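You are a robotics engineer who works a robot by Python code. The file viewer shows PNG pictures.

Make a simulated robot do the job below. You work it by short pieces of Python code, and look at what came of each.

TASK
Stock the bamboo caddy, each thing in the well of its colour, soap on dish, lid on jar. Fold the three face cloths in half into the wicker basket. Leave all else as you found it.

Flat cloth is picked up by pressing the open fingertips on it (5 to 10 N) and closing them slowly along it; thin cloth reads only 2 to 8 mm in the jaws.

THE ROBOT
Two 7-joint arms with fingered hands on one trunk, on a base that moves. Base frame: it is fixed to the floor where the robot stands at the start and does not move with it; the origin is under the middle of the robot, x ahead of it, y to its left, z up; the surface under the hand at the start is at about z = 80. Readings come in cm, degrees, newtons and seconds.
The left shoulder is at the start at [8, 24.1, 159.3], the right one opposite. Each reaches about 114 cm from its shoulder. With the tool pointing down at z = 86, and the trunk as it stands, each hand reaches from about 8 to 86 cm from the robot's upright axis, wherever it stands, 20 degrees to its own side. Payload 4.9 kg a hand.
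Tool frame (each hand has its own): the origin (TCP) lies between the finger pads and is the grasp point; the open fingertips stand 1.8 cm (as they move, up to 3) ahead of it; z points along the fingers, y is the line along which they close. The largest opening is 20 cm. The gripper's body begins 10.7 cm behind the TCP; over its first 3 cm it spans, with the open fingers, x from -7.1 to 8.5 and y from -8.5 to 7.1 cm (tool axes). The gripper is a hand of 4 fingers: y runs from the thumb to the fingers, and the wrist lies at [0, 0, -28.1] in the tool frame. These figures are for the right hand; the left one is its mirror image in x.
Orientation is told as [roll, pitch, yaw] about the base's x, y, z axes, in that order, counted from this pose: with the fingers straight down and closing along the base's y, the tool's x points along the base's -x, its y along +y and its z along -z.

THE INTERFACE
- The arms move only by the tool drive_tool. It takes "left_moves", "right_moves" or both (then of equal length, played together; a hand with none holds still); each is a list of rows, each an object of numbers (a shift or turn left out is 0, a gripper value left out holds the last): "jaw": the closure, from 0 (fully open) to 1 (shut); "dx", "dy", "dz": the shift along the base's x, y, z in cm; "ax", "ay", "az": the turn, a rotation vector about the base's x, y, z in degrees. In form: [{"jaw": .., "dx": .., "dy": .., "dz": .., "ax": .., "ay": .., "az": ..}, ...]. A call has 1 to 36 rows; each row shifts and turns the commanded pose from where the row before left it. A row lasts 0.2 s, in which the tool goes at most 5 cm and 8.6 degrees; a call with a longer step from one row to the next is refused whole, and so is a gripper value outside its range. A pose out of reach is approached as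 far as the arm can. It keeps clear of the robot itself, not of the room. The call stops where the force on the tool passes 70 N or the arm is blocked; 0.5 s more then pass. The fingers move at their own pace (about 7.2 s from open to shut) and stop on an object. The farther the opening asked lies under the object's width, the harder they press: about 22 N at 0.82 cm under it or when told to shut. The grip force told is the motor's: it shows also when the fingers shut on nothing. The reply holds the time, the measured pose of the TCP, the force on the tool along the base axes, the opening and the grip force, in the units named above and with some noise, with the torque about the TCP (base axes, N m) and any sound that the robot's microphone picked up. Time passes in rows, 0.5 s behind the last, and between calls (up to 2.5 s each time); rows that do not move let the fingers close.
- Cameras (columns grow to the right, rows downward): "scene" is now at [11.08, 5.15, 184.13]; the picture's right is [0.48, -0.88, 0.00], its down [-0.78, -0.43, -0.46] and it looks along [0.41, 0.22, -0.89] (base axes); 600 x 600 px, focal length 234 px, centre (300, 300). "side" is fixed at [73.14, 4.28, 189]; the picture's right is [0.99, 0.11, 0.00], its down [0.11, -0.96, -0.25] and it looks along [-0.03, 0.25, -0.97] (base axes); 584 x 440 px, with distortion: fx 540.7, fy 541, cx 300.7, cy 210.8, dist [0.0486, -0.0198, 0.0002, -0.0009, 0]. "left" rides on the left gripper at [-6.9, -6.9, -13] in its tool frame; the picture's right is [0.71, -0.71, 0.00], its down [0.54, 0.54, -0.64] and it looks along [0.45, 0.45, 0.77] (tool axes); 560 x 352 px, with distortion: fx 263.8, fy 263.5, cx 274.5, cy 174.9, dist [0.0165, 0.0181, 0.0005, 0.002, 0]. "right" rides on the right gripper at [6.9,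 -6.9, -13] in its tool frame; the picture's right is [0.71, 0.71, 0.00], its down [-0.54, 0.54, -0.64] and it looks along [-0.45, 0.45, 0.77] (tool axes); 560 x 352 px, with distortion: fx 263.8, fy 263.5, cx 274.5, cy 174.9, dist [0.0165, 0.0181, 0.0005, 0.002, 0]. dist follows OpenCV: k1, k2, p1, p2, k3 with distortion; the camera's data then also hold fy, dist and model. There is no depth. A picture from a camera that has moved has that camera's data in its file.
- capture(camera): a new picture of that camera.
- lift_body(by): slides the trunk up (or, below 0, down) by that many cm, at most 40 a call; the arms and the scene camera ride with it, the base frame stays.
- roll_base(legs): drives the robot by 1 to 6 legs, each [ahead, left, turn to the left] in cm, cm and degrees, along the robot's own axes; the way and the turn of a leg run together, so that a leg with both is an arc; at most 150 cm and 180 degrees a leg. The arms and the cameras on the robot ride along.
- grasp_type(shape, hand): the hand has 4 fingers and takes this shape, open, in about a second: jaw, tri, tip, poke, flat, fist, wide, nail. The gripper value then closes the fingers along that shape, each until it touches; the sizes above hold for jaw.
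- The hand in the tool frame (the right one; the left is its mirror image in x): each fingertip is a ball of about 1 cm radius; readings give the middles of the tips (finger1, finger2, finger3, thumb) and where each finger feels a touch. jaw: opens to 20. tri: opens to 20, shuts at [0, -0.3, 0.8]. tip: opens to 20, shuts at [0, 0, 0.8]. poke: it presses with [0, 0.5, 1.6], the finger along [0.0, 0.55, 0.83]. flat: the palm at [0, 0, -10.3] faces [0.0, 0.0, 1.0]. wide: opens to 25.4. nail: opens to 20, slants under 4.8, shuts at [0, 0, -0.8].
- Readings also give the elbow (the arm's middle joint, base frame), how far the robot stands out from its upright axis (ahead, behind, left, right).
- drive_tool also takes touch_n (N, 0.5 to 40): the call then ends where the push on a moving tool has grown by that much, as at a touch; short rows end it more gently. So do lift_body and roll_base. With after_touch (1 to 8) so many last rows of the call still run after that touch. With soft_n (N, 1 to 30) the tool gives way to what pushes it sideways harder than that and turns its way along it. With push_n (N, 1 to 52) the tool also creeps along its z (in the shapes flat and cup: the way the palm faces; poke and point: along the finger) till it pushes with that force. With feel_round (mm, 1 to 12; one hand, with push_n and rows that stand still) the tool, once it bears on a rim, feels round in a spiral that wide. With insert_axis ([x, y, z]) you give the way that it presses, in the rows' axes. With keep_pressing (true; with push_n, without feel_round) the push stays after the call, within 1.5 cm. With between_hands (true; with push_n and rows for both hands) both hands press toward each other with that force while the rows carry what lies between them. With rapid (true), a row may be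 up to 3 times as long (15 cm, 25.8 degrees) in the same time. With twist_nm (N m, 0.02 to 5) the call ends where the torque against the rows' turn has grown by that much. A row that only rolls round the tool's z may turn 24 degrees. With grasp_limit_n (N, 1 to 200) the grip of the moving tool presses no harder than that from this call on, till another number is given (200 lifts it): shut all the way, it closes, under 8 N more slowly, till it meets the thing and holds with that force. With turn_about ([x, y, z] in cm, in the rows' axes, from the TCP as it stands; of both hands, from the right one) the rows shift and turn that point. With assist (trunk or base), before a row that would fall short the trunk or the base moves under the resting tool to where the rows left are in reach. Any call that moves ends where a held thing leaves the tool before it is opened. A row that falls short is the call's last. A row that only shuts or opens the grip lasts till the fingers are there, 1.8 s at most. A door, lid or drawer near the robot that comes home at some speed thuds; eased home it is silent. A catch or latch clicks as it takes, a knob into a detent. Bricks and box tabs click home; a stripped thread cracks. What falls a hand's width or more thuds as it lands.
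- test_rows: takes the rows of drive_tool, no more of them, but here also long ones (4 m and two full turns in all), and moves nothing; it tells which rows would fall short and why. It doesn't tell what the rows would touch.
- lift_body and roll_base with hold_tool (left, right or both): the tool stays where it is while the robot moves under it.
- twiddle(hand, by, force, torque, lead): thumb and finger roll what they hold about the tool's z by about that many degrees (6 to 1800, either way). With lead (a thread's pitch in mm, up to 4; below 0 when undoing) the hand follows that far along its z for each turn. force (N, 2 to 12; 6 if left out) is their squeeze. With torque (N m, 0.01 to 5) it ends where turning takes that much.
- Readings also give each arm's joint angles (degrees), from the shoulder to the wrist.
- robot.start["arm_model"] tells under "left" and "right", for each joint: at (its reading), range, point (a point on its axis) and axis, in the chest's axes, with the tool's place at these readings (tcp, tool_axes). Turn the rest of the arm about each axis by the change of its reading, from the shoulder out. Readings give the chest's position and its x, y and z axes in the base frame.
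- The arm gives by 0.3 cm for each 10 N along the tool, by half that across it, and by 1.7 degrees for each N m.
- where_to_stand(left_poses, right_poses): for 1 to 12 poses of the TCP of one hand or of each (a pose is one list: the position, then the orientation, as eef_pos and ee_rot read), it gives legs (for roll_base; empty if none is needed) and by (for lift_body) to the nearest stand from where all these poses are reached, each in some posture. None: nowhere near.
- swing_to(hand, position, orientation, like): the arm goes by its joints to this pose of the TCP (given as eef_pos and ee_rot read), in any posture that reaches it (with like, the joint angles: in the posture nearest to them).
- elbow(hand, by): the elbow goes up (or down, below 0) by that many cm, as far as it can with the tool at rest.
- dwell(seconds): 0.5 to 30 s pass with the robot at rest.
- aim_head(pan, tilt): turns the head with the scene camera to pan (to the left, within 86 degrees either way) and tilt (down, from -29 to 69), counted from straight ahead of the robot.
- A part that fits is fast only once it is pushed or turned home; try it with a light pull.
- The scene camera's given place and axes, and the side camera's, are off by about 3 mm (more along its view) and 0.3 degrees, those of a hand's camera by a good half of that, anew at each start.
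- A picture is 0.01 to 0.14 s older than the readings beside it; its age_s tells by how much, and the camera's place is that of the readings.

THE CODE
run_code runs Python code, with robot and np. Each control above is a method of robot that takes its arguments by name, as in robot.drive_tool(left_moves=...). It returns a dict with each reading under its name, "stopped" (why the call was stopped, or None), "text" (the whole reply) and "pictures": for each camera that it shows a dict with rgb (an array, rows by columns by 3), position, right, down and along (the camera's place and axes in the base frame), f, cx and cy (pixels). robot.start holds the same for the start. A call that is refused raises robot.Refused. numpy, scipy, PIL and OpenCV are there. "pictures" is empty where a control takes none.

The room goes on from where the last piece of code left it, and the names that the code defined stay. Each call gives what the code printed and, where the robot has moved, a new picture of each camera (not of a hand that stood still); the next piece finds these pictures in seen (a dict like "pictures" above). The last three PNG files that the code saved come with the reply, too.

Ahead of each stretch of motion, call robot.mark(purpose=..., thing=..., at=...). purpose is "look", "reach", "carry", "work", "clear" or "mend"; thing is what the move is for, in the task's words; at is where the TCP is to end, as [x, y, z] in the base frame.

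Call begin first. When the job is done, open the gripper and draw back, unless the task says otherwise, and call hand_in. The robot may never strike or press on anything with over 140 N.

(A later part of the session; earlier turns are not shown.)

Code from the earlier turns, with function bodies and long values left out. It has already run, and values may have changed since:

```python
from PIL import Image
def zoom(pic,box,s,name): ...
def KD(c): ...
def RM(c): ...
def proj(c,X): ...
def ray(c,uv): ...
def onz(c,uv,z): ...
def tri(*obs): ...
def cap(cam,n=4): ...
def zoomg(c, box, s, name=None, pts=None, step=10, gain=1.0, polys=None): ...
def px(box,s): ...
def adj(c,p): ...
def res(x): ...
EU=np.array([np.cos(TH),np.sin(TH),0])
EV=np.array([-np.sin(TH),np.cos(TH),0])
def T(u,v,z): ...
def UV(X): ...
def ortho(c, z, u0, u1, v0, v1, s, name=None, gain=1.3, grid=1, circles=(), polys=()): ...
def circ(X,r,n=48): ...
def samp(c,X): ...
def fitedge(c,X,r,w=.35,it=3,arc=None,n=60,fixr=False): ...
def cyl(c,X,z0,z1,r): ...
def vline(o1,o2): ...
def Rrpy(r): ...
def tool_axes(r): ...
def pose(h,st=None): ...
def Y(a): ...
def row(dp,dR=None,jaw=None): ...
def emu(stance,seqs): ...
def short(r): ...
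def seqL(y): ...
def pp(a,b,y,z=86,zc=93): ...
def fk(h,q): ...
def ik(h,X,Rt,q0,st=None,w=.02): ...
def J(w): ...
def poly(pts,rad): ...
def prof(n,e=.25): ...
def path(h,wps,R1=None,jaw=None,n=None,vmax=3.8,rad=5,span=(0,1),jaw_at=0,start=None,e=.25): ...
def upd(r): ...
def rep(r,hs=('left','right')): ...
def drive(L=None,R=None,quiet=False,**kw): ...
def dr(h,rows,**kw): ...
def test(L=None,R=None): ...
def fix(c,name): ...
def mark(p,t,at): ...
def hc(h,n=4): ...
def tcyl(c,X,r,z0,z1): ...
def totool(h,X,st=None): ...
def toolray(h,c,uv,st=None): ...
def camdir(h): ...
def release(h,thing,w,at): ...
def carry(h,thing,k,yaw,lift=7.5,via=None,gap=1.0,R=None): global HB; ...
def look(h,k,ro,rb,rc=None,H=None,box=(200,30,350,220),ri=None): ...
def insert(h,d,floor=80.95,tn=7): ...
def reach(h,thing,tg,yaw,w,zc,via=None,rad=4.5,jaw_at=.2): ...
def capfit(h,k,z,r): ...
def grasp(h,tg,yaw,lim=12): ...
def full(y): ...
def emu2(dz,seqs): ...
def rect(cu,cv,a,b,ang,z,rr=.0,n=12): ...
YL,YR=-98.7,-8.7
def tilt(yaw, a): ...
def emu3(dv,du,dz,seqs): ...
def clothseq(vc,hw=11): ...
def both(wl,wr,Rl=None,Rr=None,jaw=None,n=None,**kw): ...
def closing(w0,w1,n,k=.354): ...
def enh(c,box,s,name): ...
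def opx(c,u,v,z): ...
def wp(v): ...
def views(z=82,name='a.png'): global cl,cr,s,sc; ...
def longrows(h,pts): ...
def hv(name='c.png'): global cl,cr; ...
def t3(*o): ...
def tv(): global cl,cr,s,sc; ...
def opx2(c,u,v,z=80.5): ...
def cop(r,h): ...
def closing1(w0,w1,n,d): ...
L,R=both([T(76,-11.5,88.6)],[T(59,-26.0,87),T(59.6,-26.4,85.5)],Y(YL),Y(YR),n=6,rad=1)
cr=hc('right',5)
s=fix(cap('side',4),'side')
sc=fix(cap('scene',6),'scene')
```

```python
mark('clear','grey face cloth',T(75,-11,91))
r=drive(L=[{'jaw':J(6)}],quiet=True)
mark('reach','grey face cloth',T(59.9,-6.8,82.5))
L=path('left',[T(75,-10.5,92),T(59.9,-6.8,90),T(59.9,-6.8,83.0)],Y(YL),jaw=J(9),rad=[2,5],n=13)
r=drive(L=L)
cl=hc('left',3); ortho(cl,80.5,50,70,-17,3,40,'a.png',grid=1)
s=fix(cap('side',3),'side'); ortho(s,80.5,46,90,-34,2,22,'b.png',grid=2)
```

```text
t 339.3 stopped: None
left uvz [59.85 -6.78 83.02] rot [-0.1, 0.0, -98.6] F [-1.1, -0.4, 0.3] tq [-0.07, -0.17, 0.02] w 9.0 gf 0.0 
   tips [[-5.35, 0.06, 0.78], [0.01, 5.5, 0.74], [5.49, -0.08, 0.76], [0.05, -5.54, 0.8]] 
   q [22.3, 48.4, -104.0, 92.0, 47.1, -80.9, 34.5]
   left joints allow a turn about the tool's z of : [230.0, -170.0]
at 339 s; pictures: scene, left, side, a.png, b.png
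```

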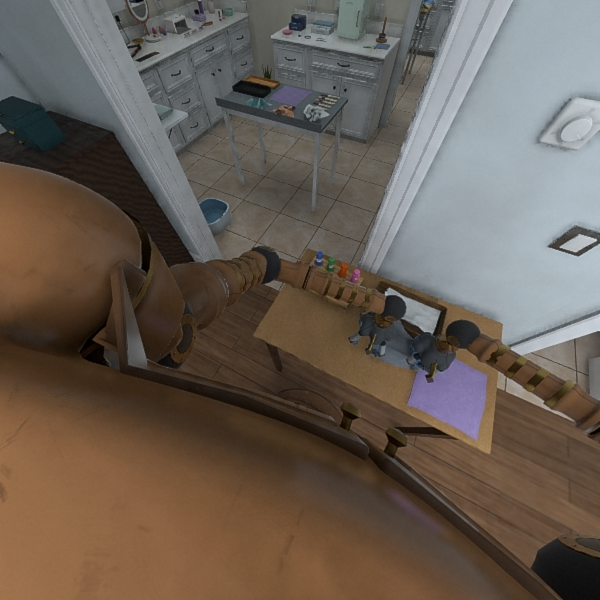

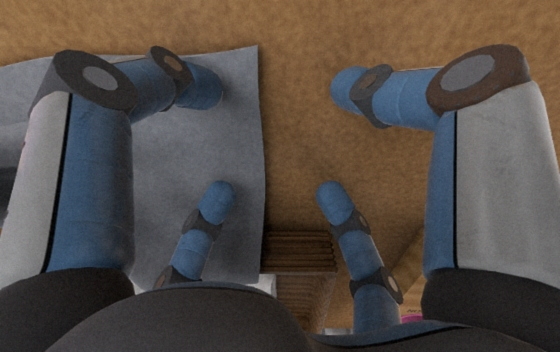

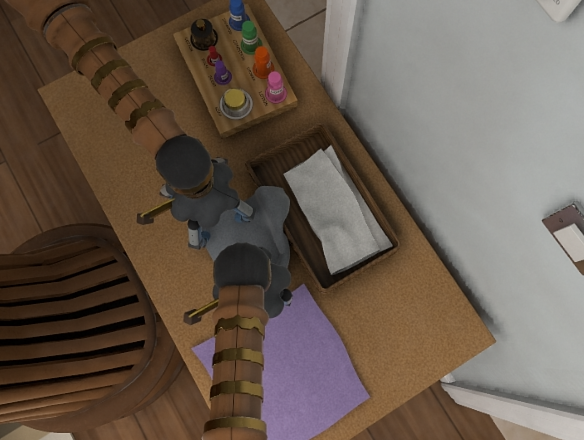

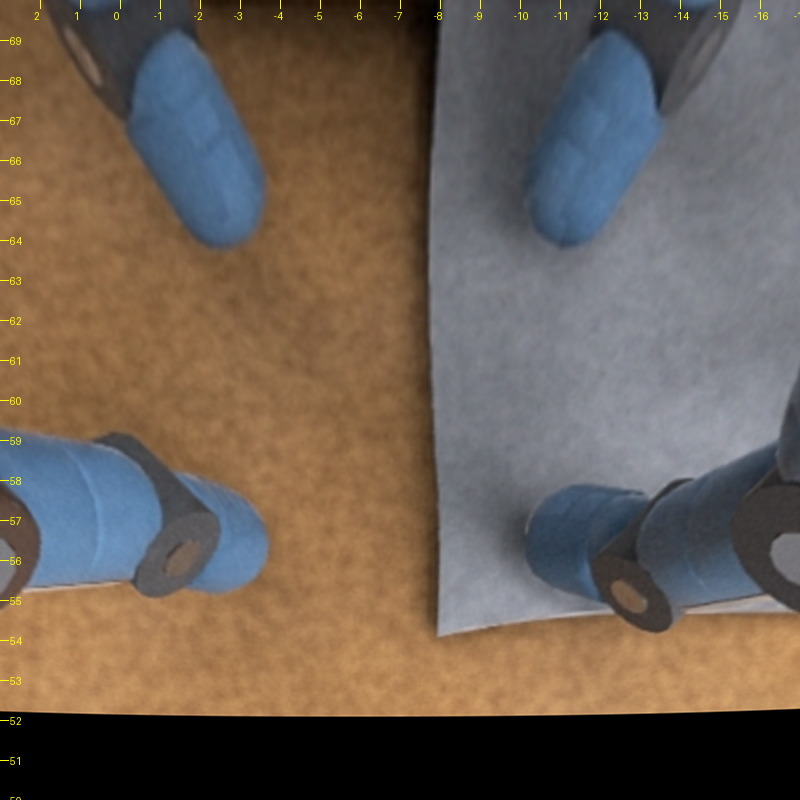

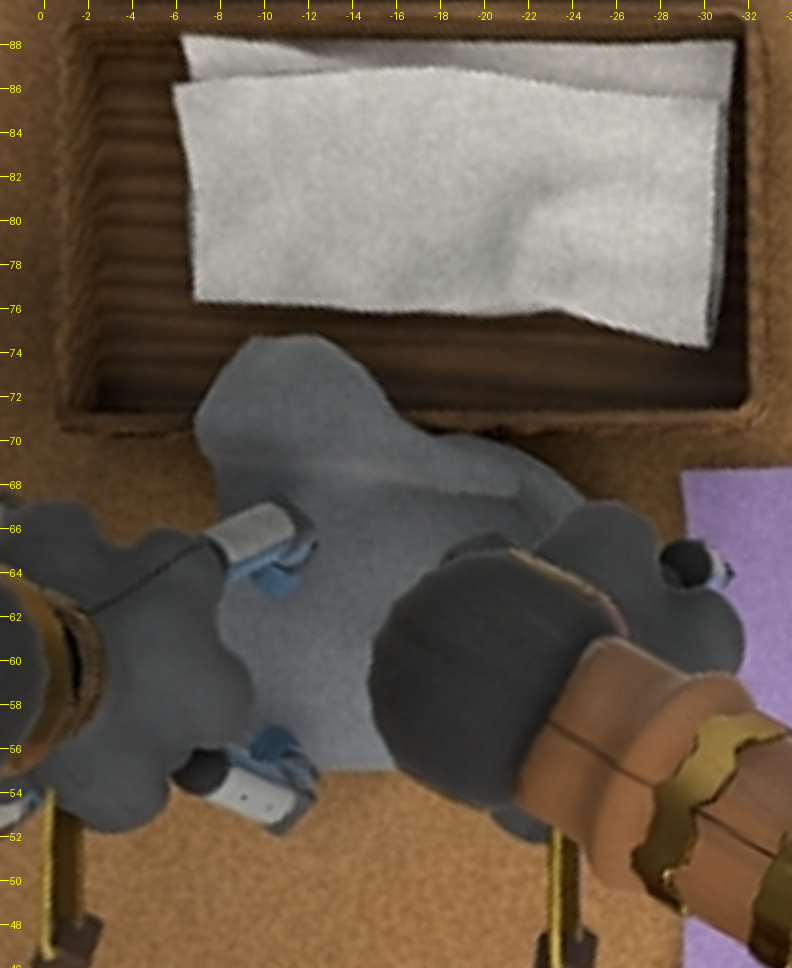

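```python
mark('work','grey face cloth',T(62.3,-9.1,82))
r=drive(L=[row([0,0,-.35]),row([0,0,-.3])]+[{}]*7,push_n=8)
print('cop',cop(r,'left'))
L=closing1(9,1.6,15,.30*EU-.33*EV)+[{'jaw':1.0}]*3
r=drive(L=L,push_n=8)
hv()
s=fix(cap('side',3),'side'); ortho(s,80.5,46,90,-34,2,22,'b.png',grid=2)
```

```text
t 341.3 stopped: None
left uvz [59.87 -6.83 82.13] rot [0.2, -0.2, -98.6] F [0.1, -0.8, 7.4] tq [-0.16, -0.26, -0.03] w 9.06 gf 0.1 
   tips [[-5.52, -0.01, 0.81], [0.01, 5.5, 0.74], [5.49, -0.08, 0.76], [0.05, -5.54, 0.8]] 
   q [22.3, 47.8, -104.1, 90.9, 46.6, -79.8, 33.9]
   left_mean force : [-0.32, -0.17, 6.55]
   right_mean force : [-1.33, -1.1, 1.69]
   left joints allow a turn about the tool's z of : [230.0, -170.0]
cop [ 1.6 -3.8]
t 346.0 stopped: None
left uvz [62.27 -9.14 82.17] rot [-0.1, 0.4, -98.6] F [-2.1, 0.7, 7.7] tq [0.19, -0.43, -0.04] w 0.24 gf 22.9 
   tips [[-1.78, -0.14, 0.65], [-0.1, 0.94, 0.75], [0.86, -0.07, 0.87], [-0.04, -1.13, 1.01]] 
   q [16.6, 48.4, -99.9, 85.2, 48.0, -79.6, 32.4]
   left_mean force : [-2.02, 0.8, 7.71]
   right_mean force : [-1.95, -0.68, 1.7]
   left joints allow a turn about the tool's z of : [220.0, -170.0]
at 346 s; pictures: scene, left, side, c.png, b.png
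```

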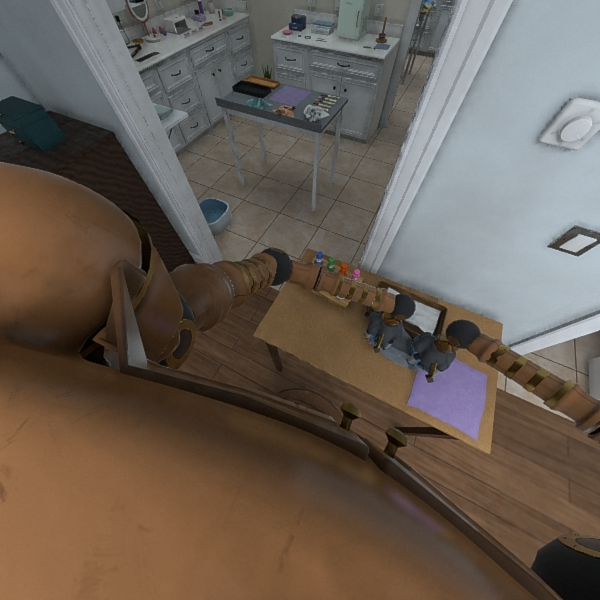

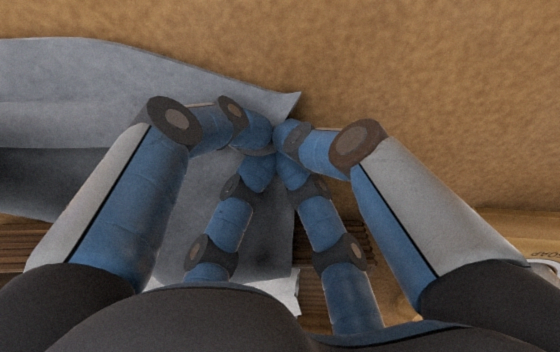

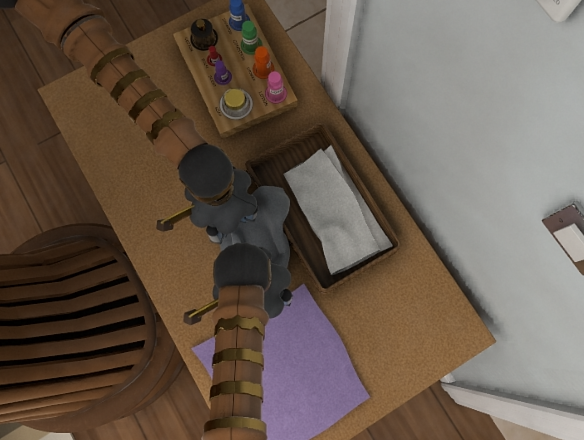

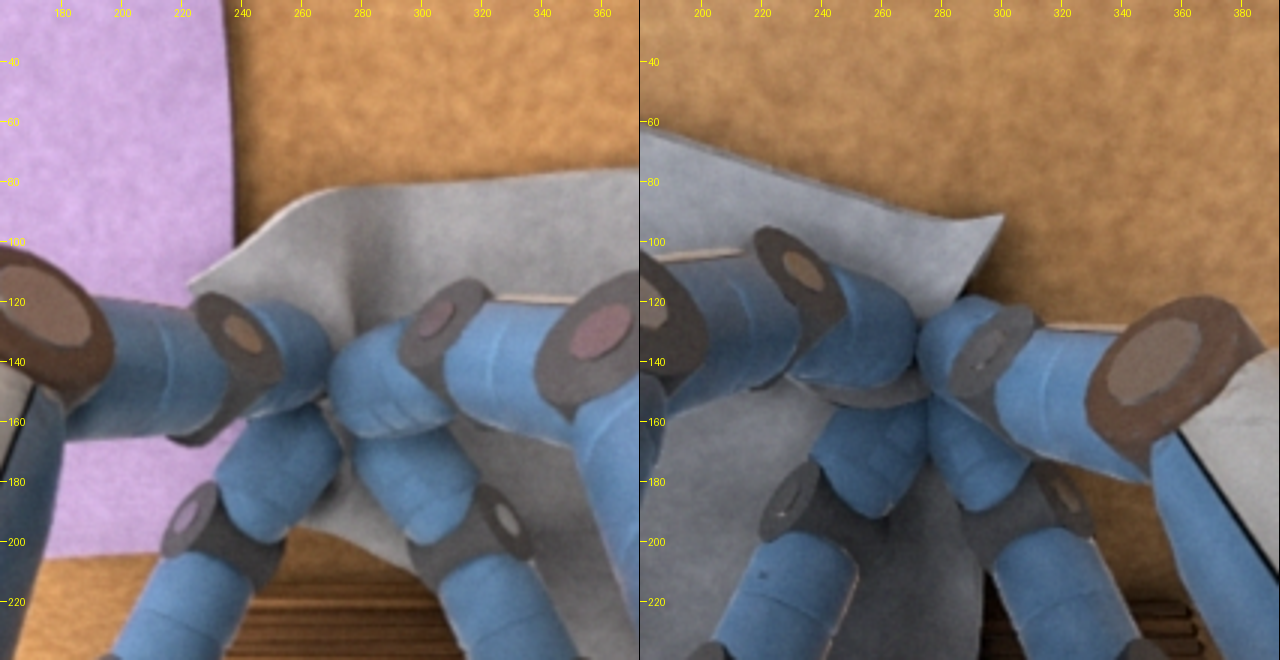

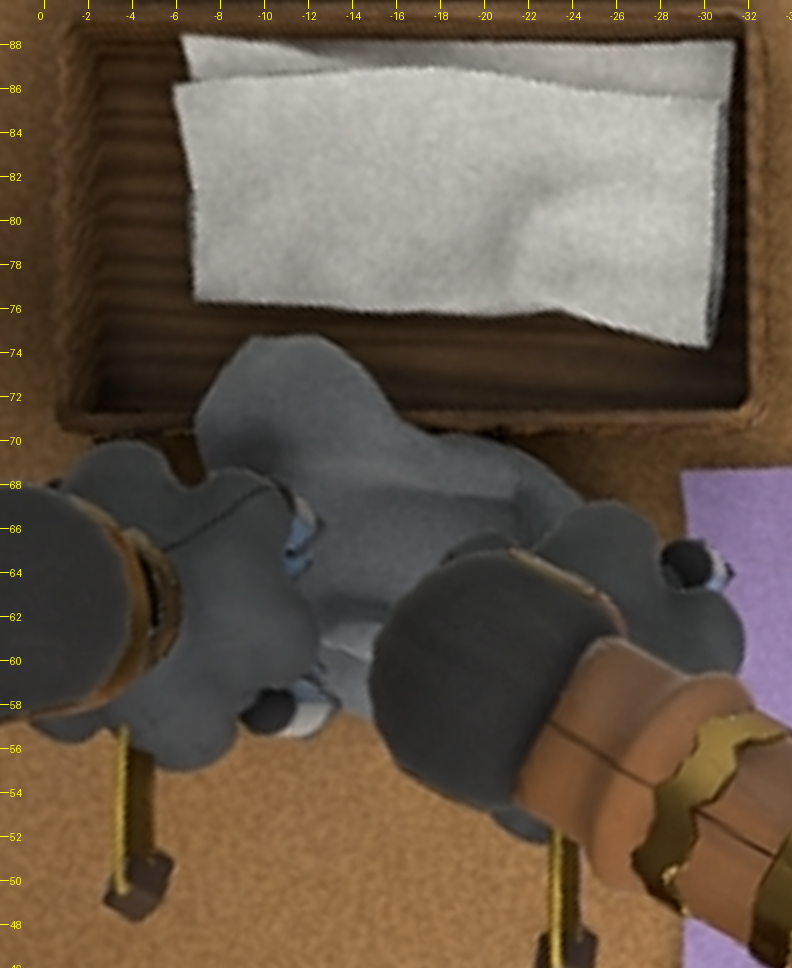

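```python
mark('carry','grey face cloth',T(61,-7.5,104))
L,R=both([T(62.3,-9.1,85),T(61.5,-8.7,90)],[T(59.8,-26.2,87),T(60.6,-25.8,90)],Y(YL),Y(YR),n=10,rad=2)
r=drive(L=L,R=R)
ok=r['left_finger_force']>15 and abs(r['left_fingertips'][0][0])>1.5
print(ok)
if ok:
    L,R=both([T(61,-7.8,98),T(63,-7.3,104.5)],[T(61,-24.8,98),T(63,-24.3,104.5)],Y(YL),Y(YR),n=11,rad=4)
    r=drive(L=L,R=R)
tv()
zoomg(sc,(350,280,470,400),8,'b.png',gain=1.5)
```

```text
t 348.6 stopped: None
left uvz [61.41 -8.77 89.75] rot [-0.2, -0.2, -98.7] F [1.5, 0.0, 0.5] tq [-0.17, 0.28, -0.16] w 0.24 gf 21.8 
   tips [[-1.78, -0.14, 0.65], [-0.03, 1.02, 0.83], [0.86, -0.07, 0.87], [-0.02, -1.11, 0.92]] 
   q [19.6, 51.5, -98.1, 95.5, 50.9, -87.1, 35.5]
right uvz [ 60.63 -25.86  89.97] rot [0.2, 0.1, -8.8] F [-2.2, 0.5, -0.8] tq [-0.09, -0.49, -0.09] w 2.79 gf 21.9 
   tips [[0.95, 0.03, 0.08], [0.41, 1.35, 0.26], [-1.22, -0.25, 0.18], [0.0, -1.71, 0.53]] 
   q [60.7, 68.9, -120.9, 112.7, 57.0, -72.1, 17.4]
   left joints allow a turn about the tool's z of : [220.0, -170.0]
   right joints allow a turn about the tool's z of : [260.0, -210.0]
True
t 351.2 stopped: None
left uvz [ 63.01  -7.36 104.56] rot [-0.1, -0.2, -98.7] F [0.0, -0.9, 0.0] tq [0.09, -0.07, -0.05] w 0.22 gf 22.0 
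   tips [[-1.79, -0.14, 0.6], [-0.03, 1.02, 0.83], [0.86, -0.07, 0.87], [-0.02, -1.11, 0.92]] 
   q [20.7, 59.4, -89.0, 106.6, 60.6, -99.0, 39.0]
right uvz [ 63.03 -24.3  104.51] rot [-0.2, -0.1, -8.4] F [-2.6, -0.7, -2.7] tq [0.06, -0.52, -0.11] w 2.79 gf 21.9 
   tips [[0.95, 0.03, 0.08], [0.41, 1.35, 0.26], [-1.22, -0.25, 0.18], [0.0, -1.71, 0.53]] 
   q [58.4, 77.5, -107.6, 121.1, 69.7, -82.0, 20.0]
   left joints allow a turn about the tool's z of : [220.0, -140.0]
   right joints allow a turn about the tool's z of : [170.0, -200.0]
at 353 s; pictures: scene, right, left, side, c.png, a.png, b.png
```

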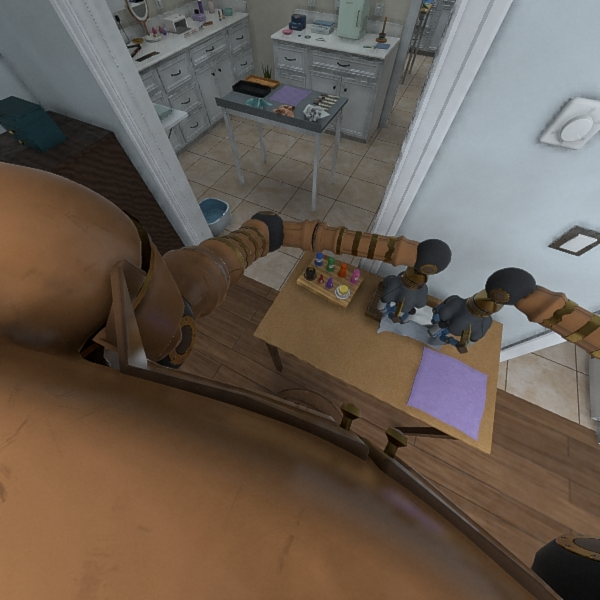

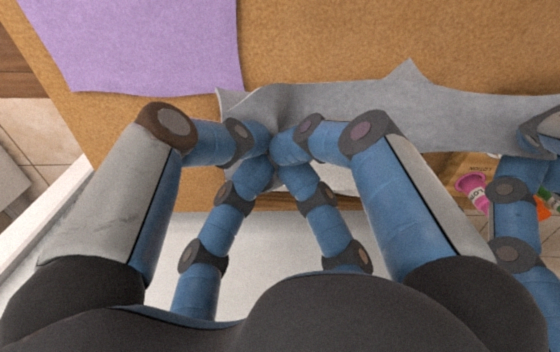

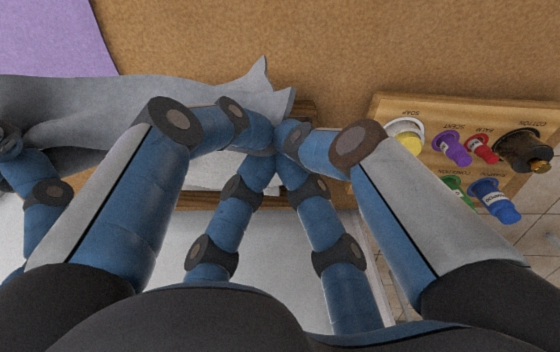

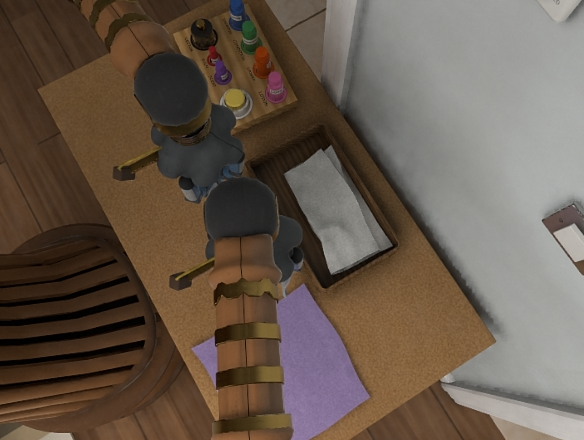

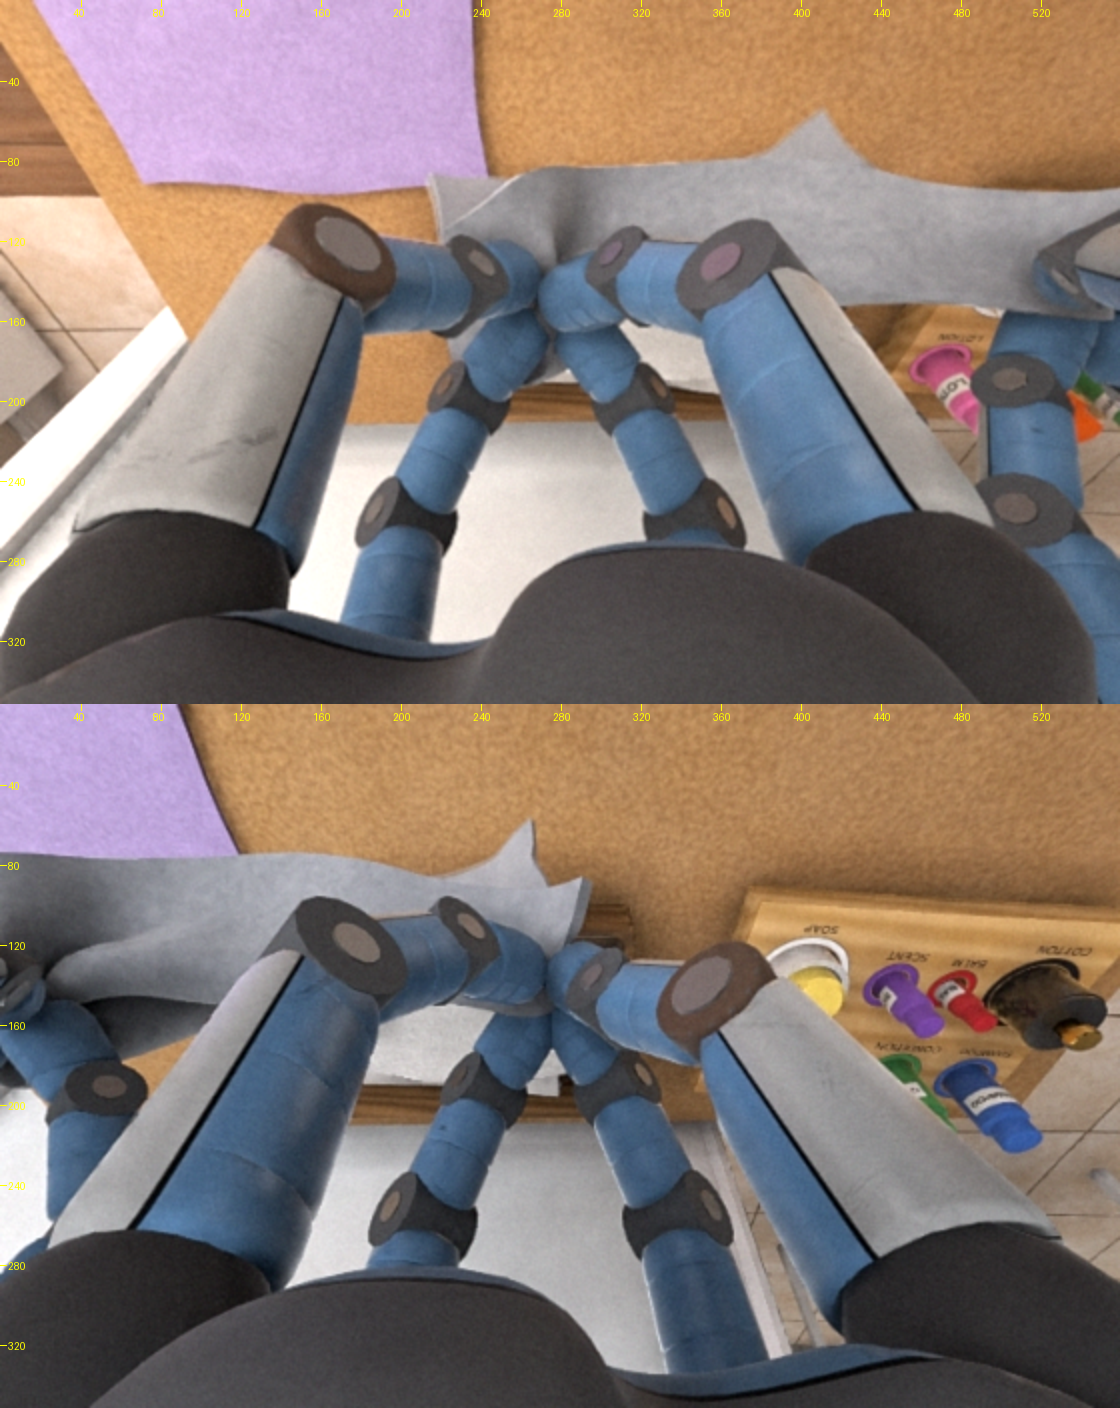

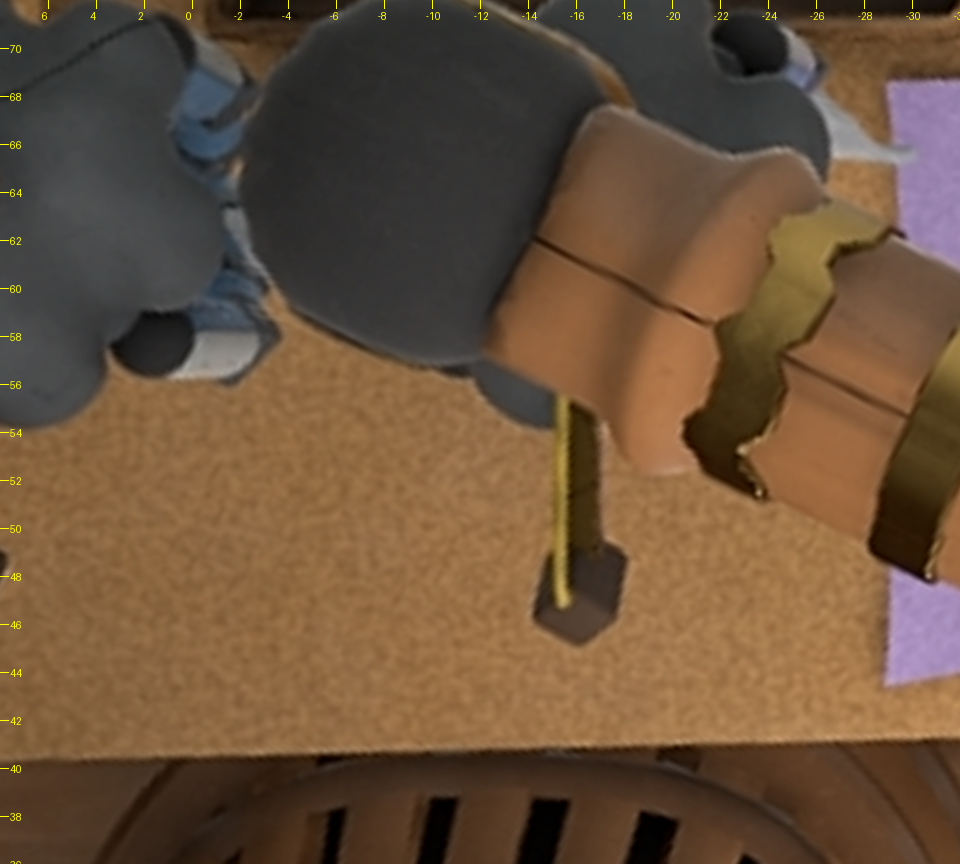

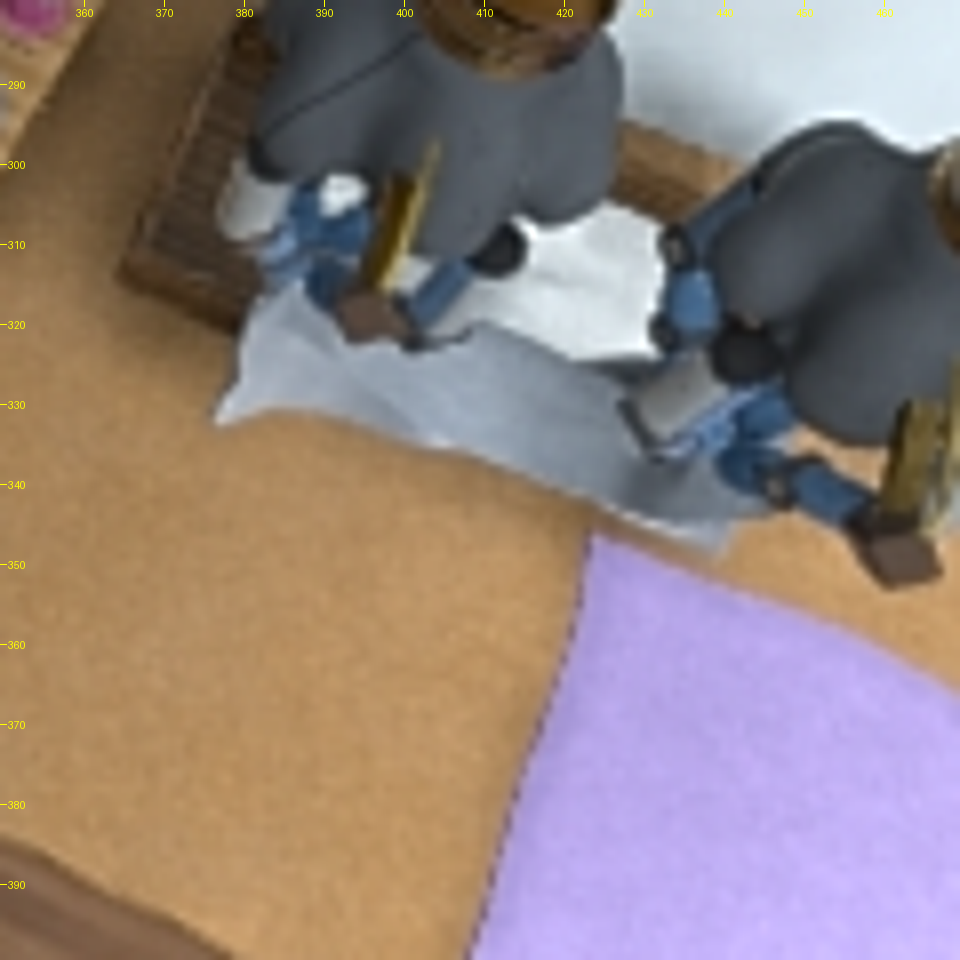

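```python
t3((cr,(410,54)),(cl,(264,57)),(sc,(376.5,332.5)))
t3((cr,(213,86)),(sc,(439,349)),(s,opx2(s,65.5,-30.2)))
t3((cr,(222,110)),(sc,(446,343)))
for z in (84,86,88,90): print(z,UV(onz(cl,(215,85),z)).round(1),UV(onz(cr,(378,78),z)).round(1))
```

```text
[62.4 -9.  85.3] [array([-0.2,  2.2]), array([-0.8, -1.8]), array([-0.2,  0. ])]
[ 64.9 -31.2  89.6] [array([0.7, 5.2]), array([-0.7,  0.5]), array([-1. ,  1.6])]
[ 60.5 -27.5 103.3] [array([1.4, 2.9]), array([0.1, 0.6])]
84 [ 66.4 -15.3  84. ] [ 65.4 -11.4  84. ]
86 [ 65.7 -14.9  86. ] [ 64.7 -12.2  86. ]
88 [ 64.9 -14.4  88. ] [ 63.9 -13.   88. ]
90 [ 64.1 -13.9  90. ] [ 63.2 -13.7  90. ]
at 353 s; pictures: none, as the robot has not moved
```

```python
mark('carry','grey face cloth',T(73.6,-6,99.8))
L,R=both([T(73.4,-6,105.3),T(73.6,-6,99.8)],[T(71.6,-23,103),T(71.8,-23,97.2)],Y(YL),Y(YR),n=15,rad=3)
r=drive(L=L,R=R)
def bv():
    global s,sc,cl,cr
    cl=hc('left',3); cr=hc('right',3)
    im=Image.new('RGB',(1200,1200)); im.paste(zoomg(cr,(160,0,560,200),3,step=20,gain=1.3),(0,0)); im.paste(zoomg(cl,(0,0,400,200),3,step=20,gain=1.3),(0,600)); im.save('c.png')
    s=fix(cap('side',4),'side'); ortho(s,82,64,94,-38,2,25,'a.png',grid=2)
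    sc=fix(cap('scene',8),'scene'); zoomg(sc,(355,260,465,360),9,'b.png',gain=1.5)
bv()
```

```text
t 356.1 stopped: None
left uvz [73.61 -5.98 99.75] rot [0.4, 0.1, -98.7] F [-0.9, 0.1, -1.2] tq [-0.15, -0.1, 0.05] w 0.24 gf 21.7 
   tips [[-1.79, -0.14, 0.6], [-0.03, 1.02, 0.83], [0.86, -0.07, 0.87], [-0.02, -1.11, 0.92]] 
   q [18.4, 60.7, -87.9, 88.9, 60.2, -90.7, 25.4]
right uvz [ 71.73 -22.95  97.16] rot [0.2, -0.1, -8.8] F [-1.9, -1.0, 0.5] tq [0.2, -0.42, 0.01] w 2.79 gf 21.2 
   tips [[0.95, 0.03, 0.08], [0.41, 1.35, 0.26], [-1.22, -0.25, 0.18], [0.0, -1.71, 0.53]] 
   q [49.7, 72.9, -108.4, 102.6, 68.3, -76.4, 12.6]
   left joints allow a turn about the tool's z of : [200.0, -180.0]
   right joints allow a turn about the tool's z of : [190.0, -190.0]
at 356 s; pictures: scene, right, left, side, c.png, a.png, b.png
```

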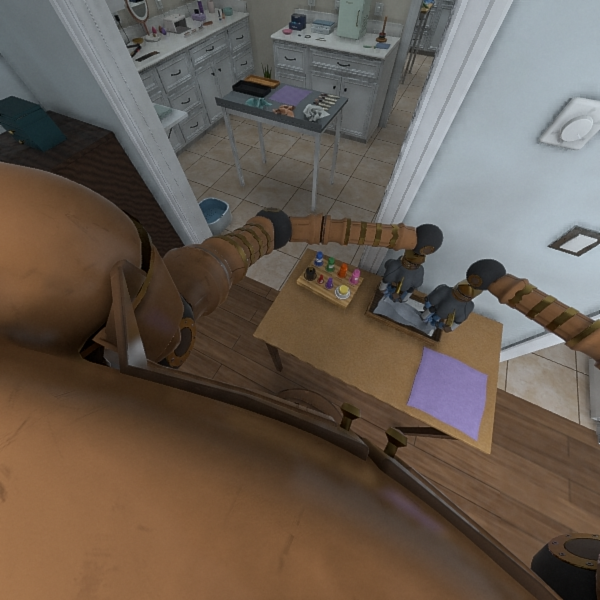

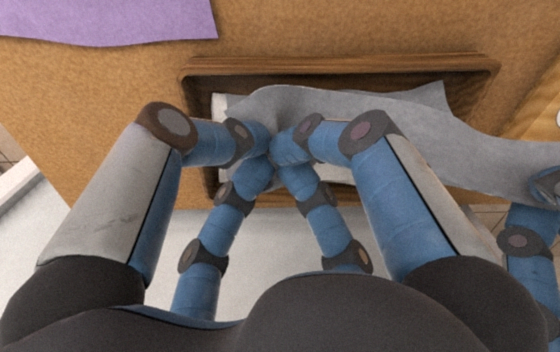

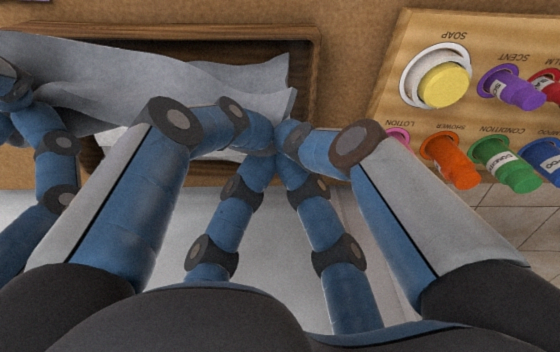

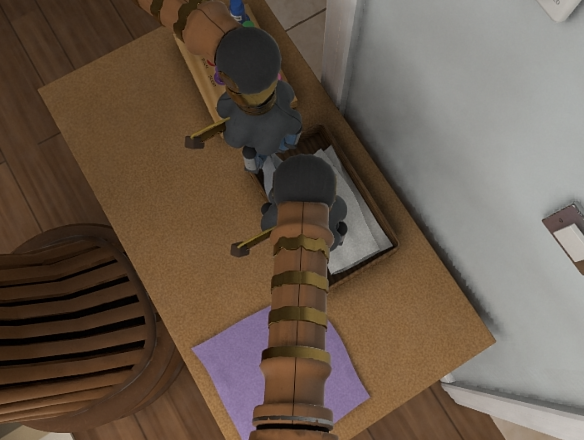

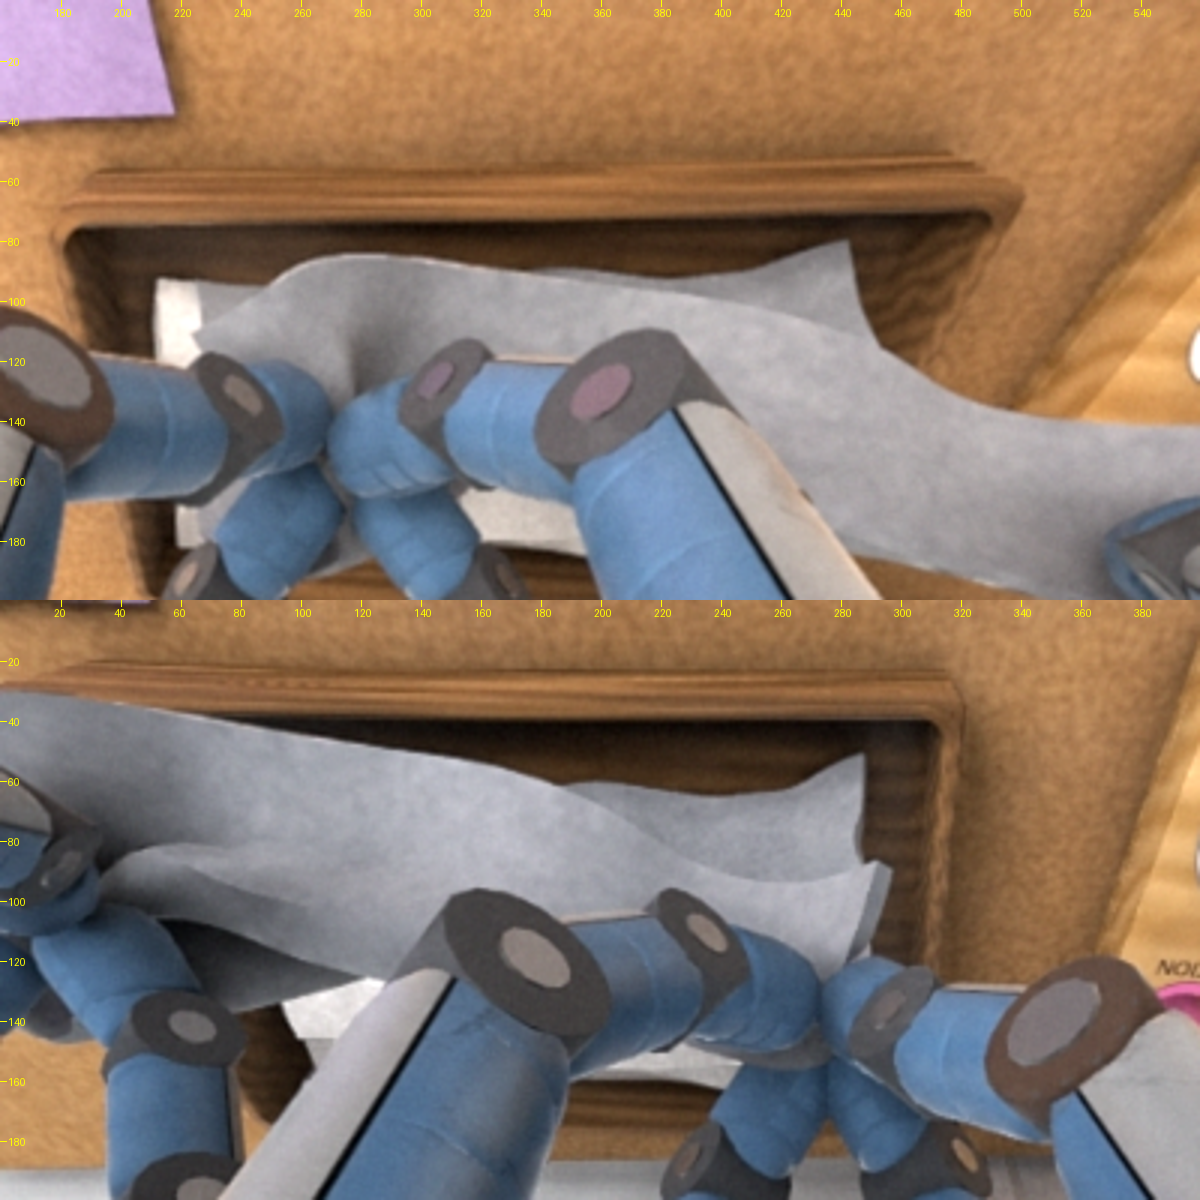

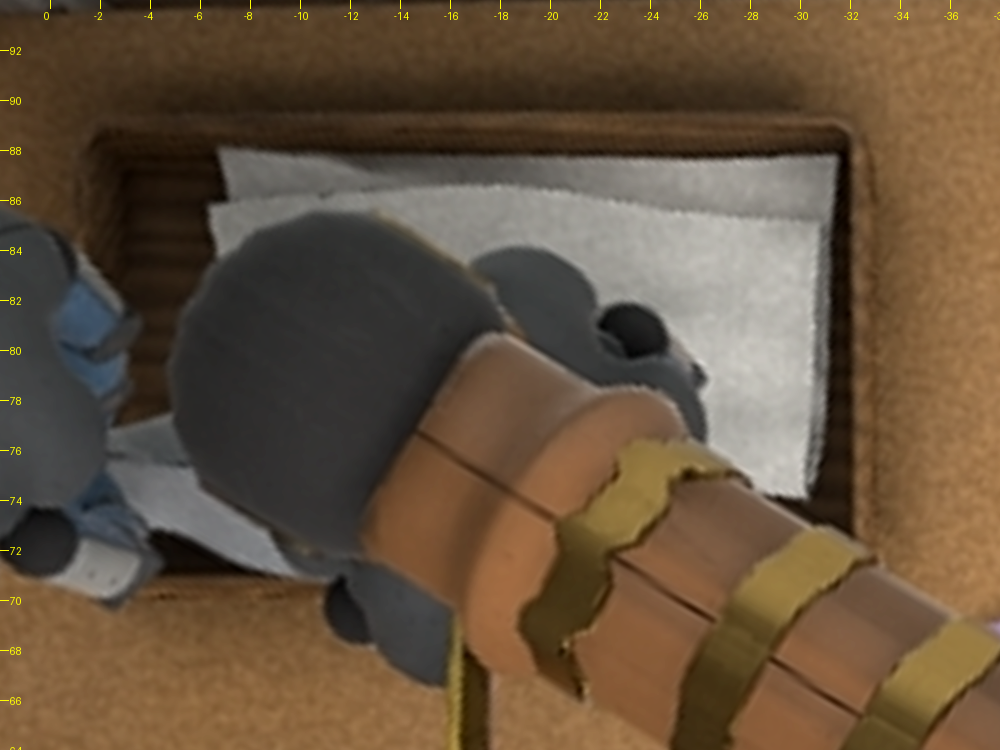

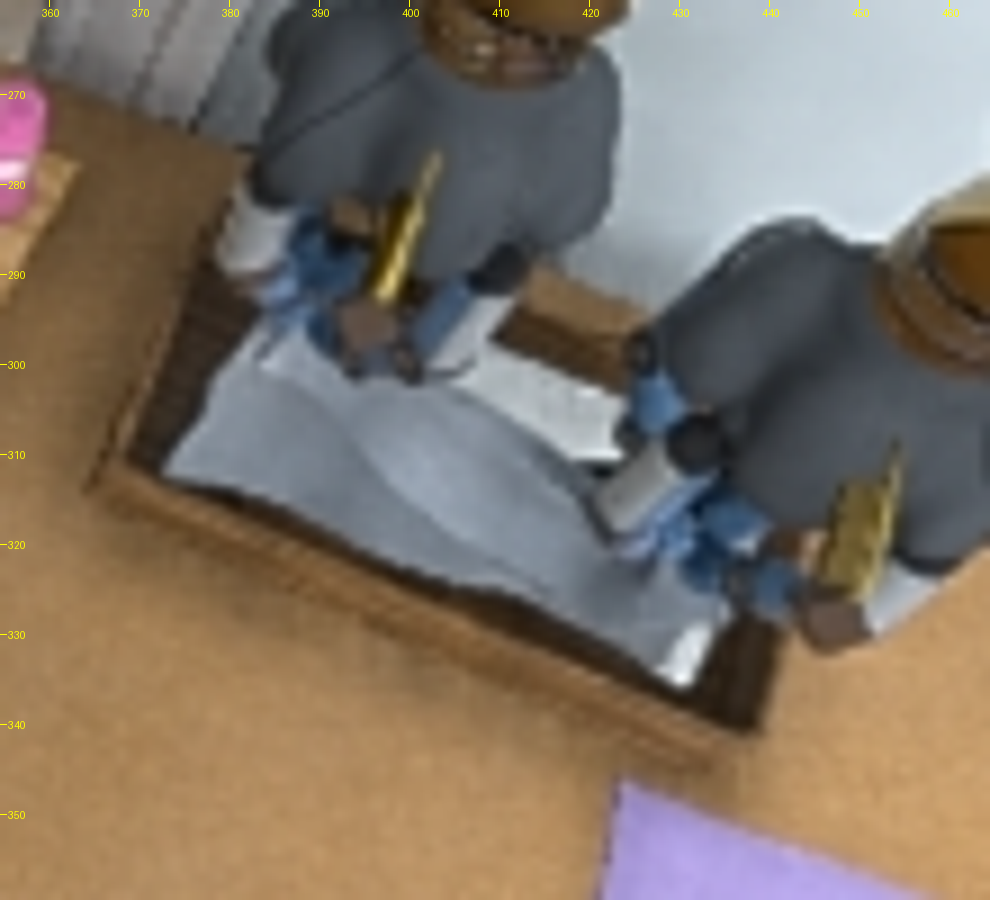

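```python
t3((cr,(442,80)),(cl,(287,51)),(sc,(372.5,312)))
for p in [(260,65),(230,64),(205,60),(190,61)]: print('cl',UV(onz(cl,p,81)).round(1))
for p in [(400,91),(370,92),(348,89),(250,95),(226,94)]: print('cr',UV(onz(cr,p,81)).round(1),UV(onz(cr,p,82)).round(1))
t3((cr,(226,94)),(sc,(428,334)))
```

```text
[72.7 -4.9 81.5] [array([ 0.7, -1.4]), array([0.6, 2.1]), array([0.2, 0.2])]
cl [74.1 -8.  81. ]
cl [ 74.1 -11.5  81. ]
cl [ 73.6 -14.3  81. ]
cl [ 73.8 -16.   81. ]
cr [74.2 -8.8 81. ] [73.8 -9.2 82. ]
cr [ 74.3 -12.1  81. ] [ 73.9 -12.5  82. ]
cr [ 73.9 -14.7  81. ] [ 73.5 -15.   82. ]
cr [ 74.6 -25.9  81. ] [ 74.1 -25.8  82. ]
cr [ 74.4 -28.7  81. ] [ 74.  -28.5  82. ]
[ 73.7 -28.6  82.2] [array([-1.6, -1.4]), array([-0.3, -0.5])]
at 356 s; pictures: none, as the robot has not moved
```

```python
mark('work','grey face cloth',T(80.5,-6.3,85.8))
L,R=both([T(77.5,-6,98),T(81.5,-6.1,94.5),T(83.3,-6.2,90.5),T(82.8,-6.3,87.8),T(80.6,-6.3,85.8)],
         [T(77,-23.1,95.8),T(81.5,-23.2,93),T(83.5,-23.3,89.8),T(83.4,-23.3,87.5),T(81.8,-23.3,85.6)],Y(YL),Y(YR),n=20,rad=2)
print(test(L,R))
r=drive(L=L,R=R)
bv()
```

```text
ok
t 360.7 stopped: None
left uvz [80.66 -6.24 85.73] rot [0.2, 0.1, -98.7] F [0.6, -1.3, -1.5] tq [0.25, -0.02, -0.02] w 0.24 gf 22.4 
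   tips [[-1.72, -0.24, 0.46], [-0.03, 1.02, 0.83], [0.86, -0.07, 0.87], [-0.02, -1.11, 0.92]] 
   q [7.7, 56.7, -87.6, 59.3, 59.2, -75.0, 10.8]
right uvz [ 81.88 -23.27  85.6 ] rot [0.2, -0.1, -8.9] F [-1.7, 2.0, 0.5] tq [-0.4, -0.38, 0.01] w 2.79 gf 21.6 
   tips [[0.95, 0.03, 0.08], [0.41, 1.35, 0.26], [-1.22, -0.25, 0.18], [0.0, -1.71, 0.53]] 
   q [36.9, 64.9, -106.4, 71.8, 69.3, -67.5, -2.9]
   left joints allow a turn about the tool's z of : [180.0, -170.0]
   right joints allow a turn about the tool's z of : [190.0, -170.0]
at 361 s; pictures: scene, right, left, side, c.png, a.png, b.png
```

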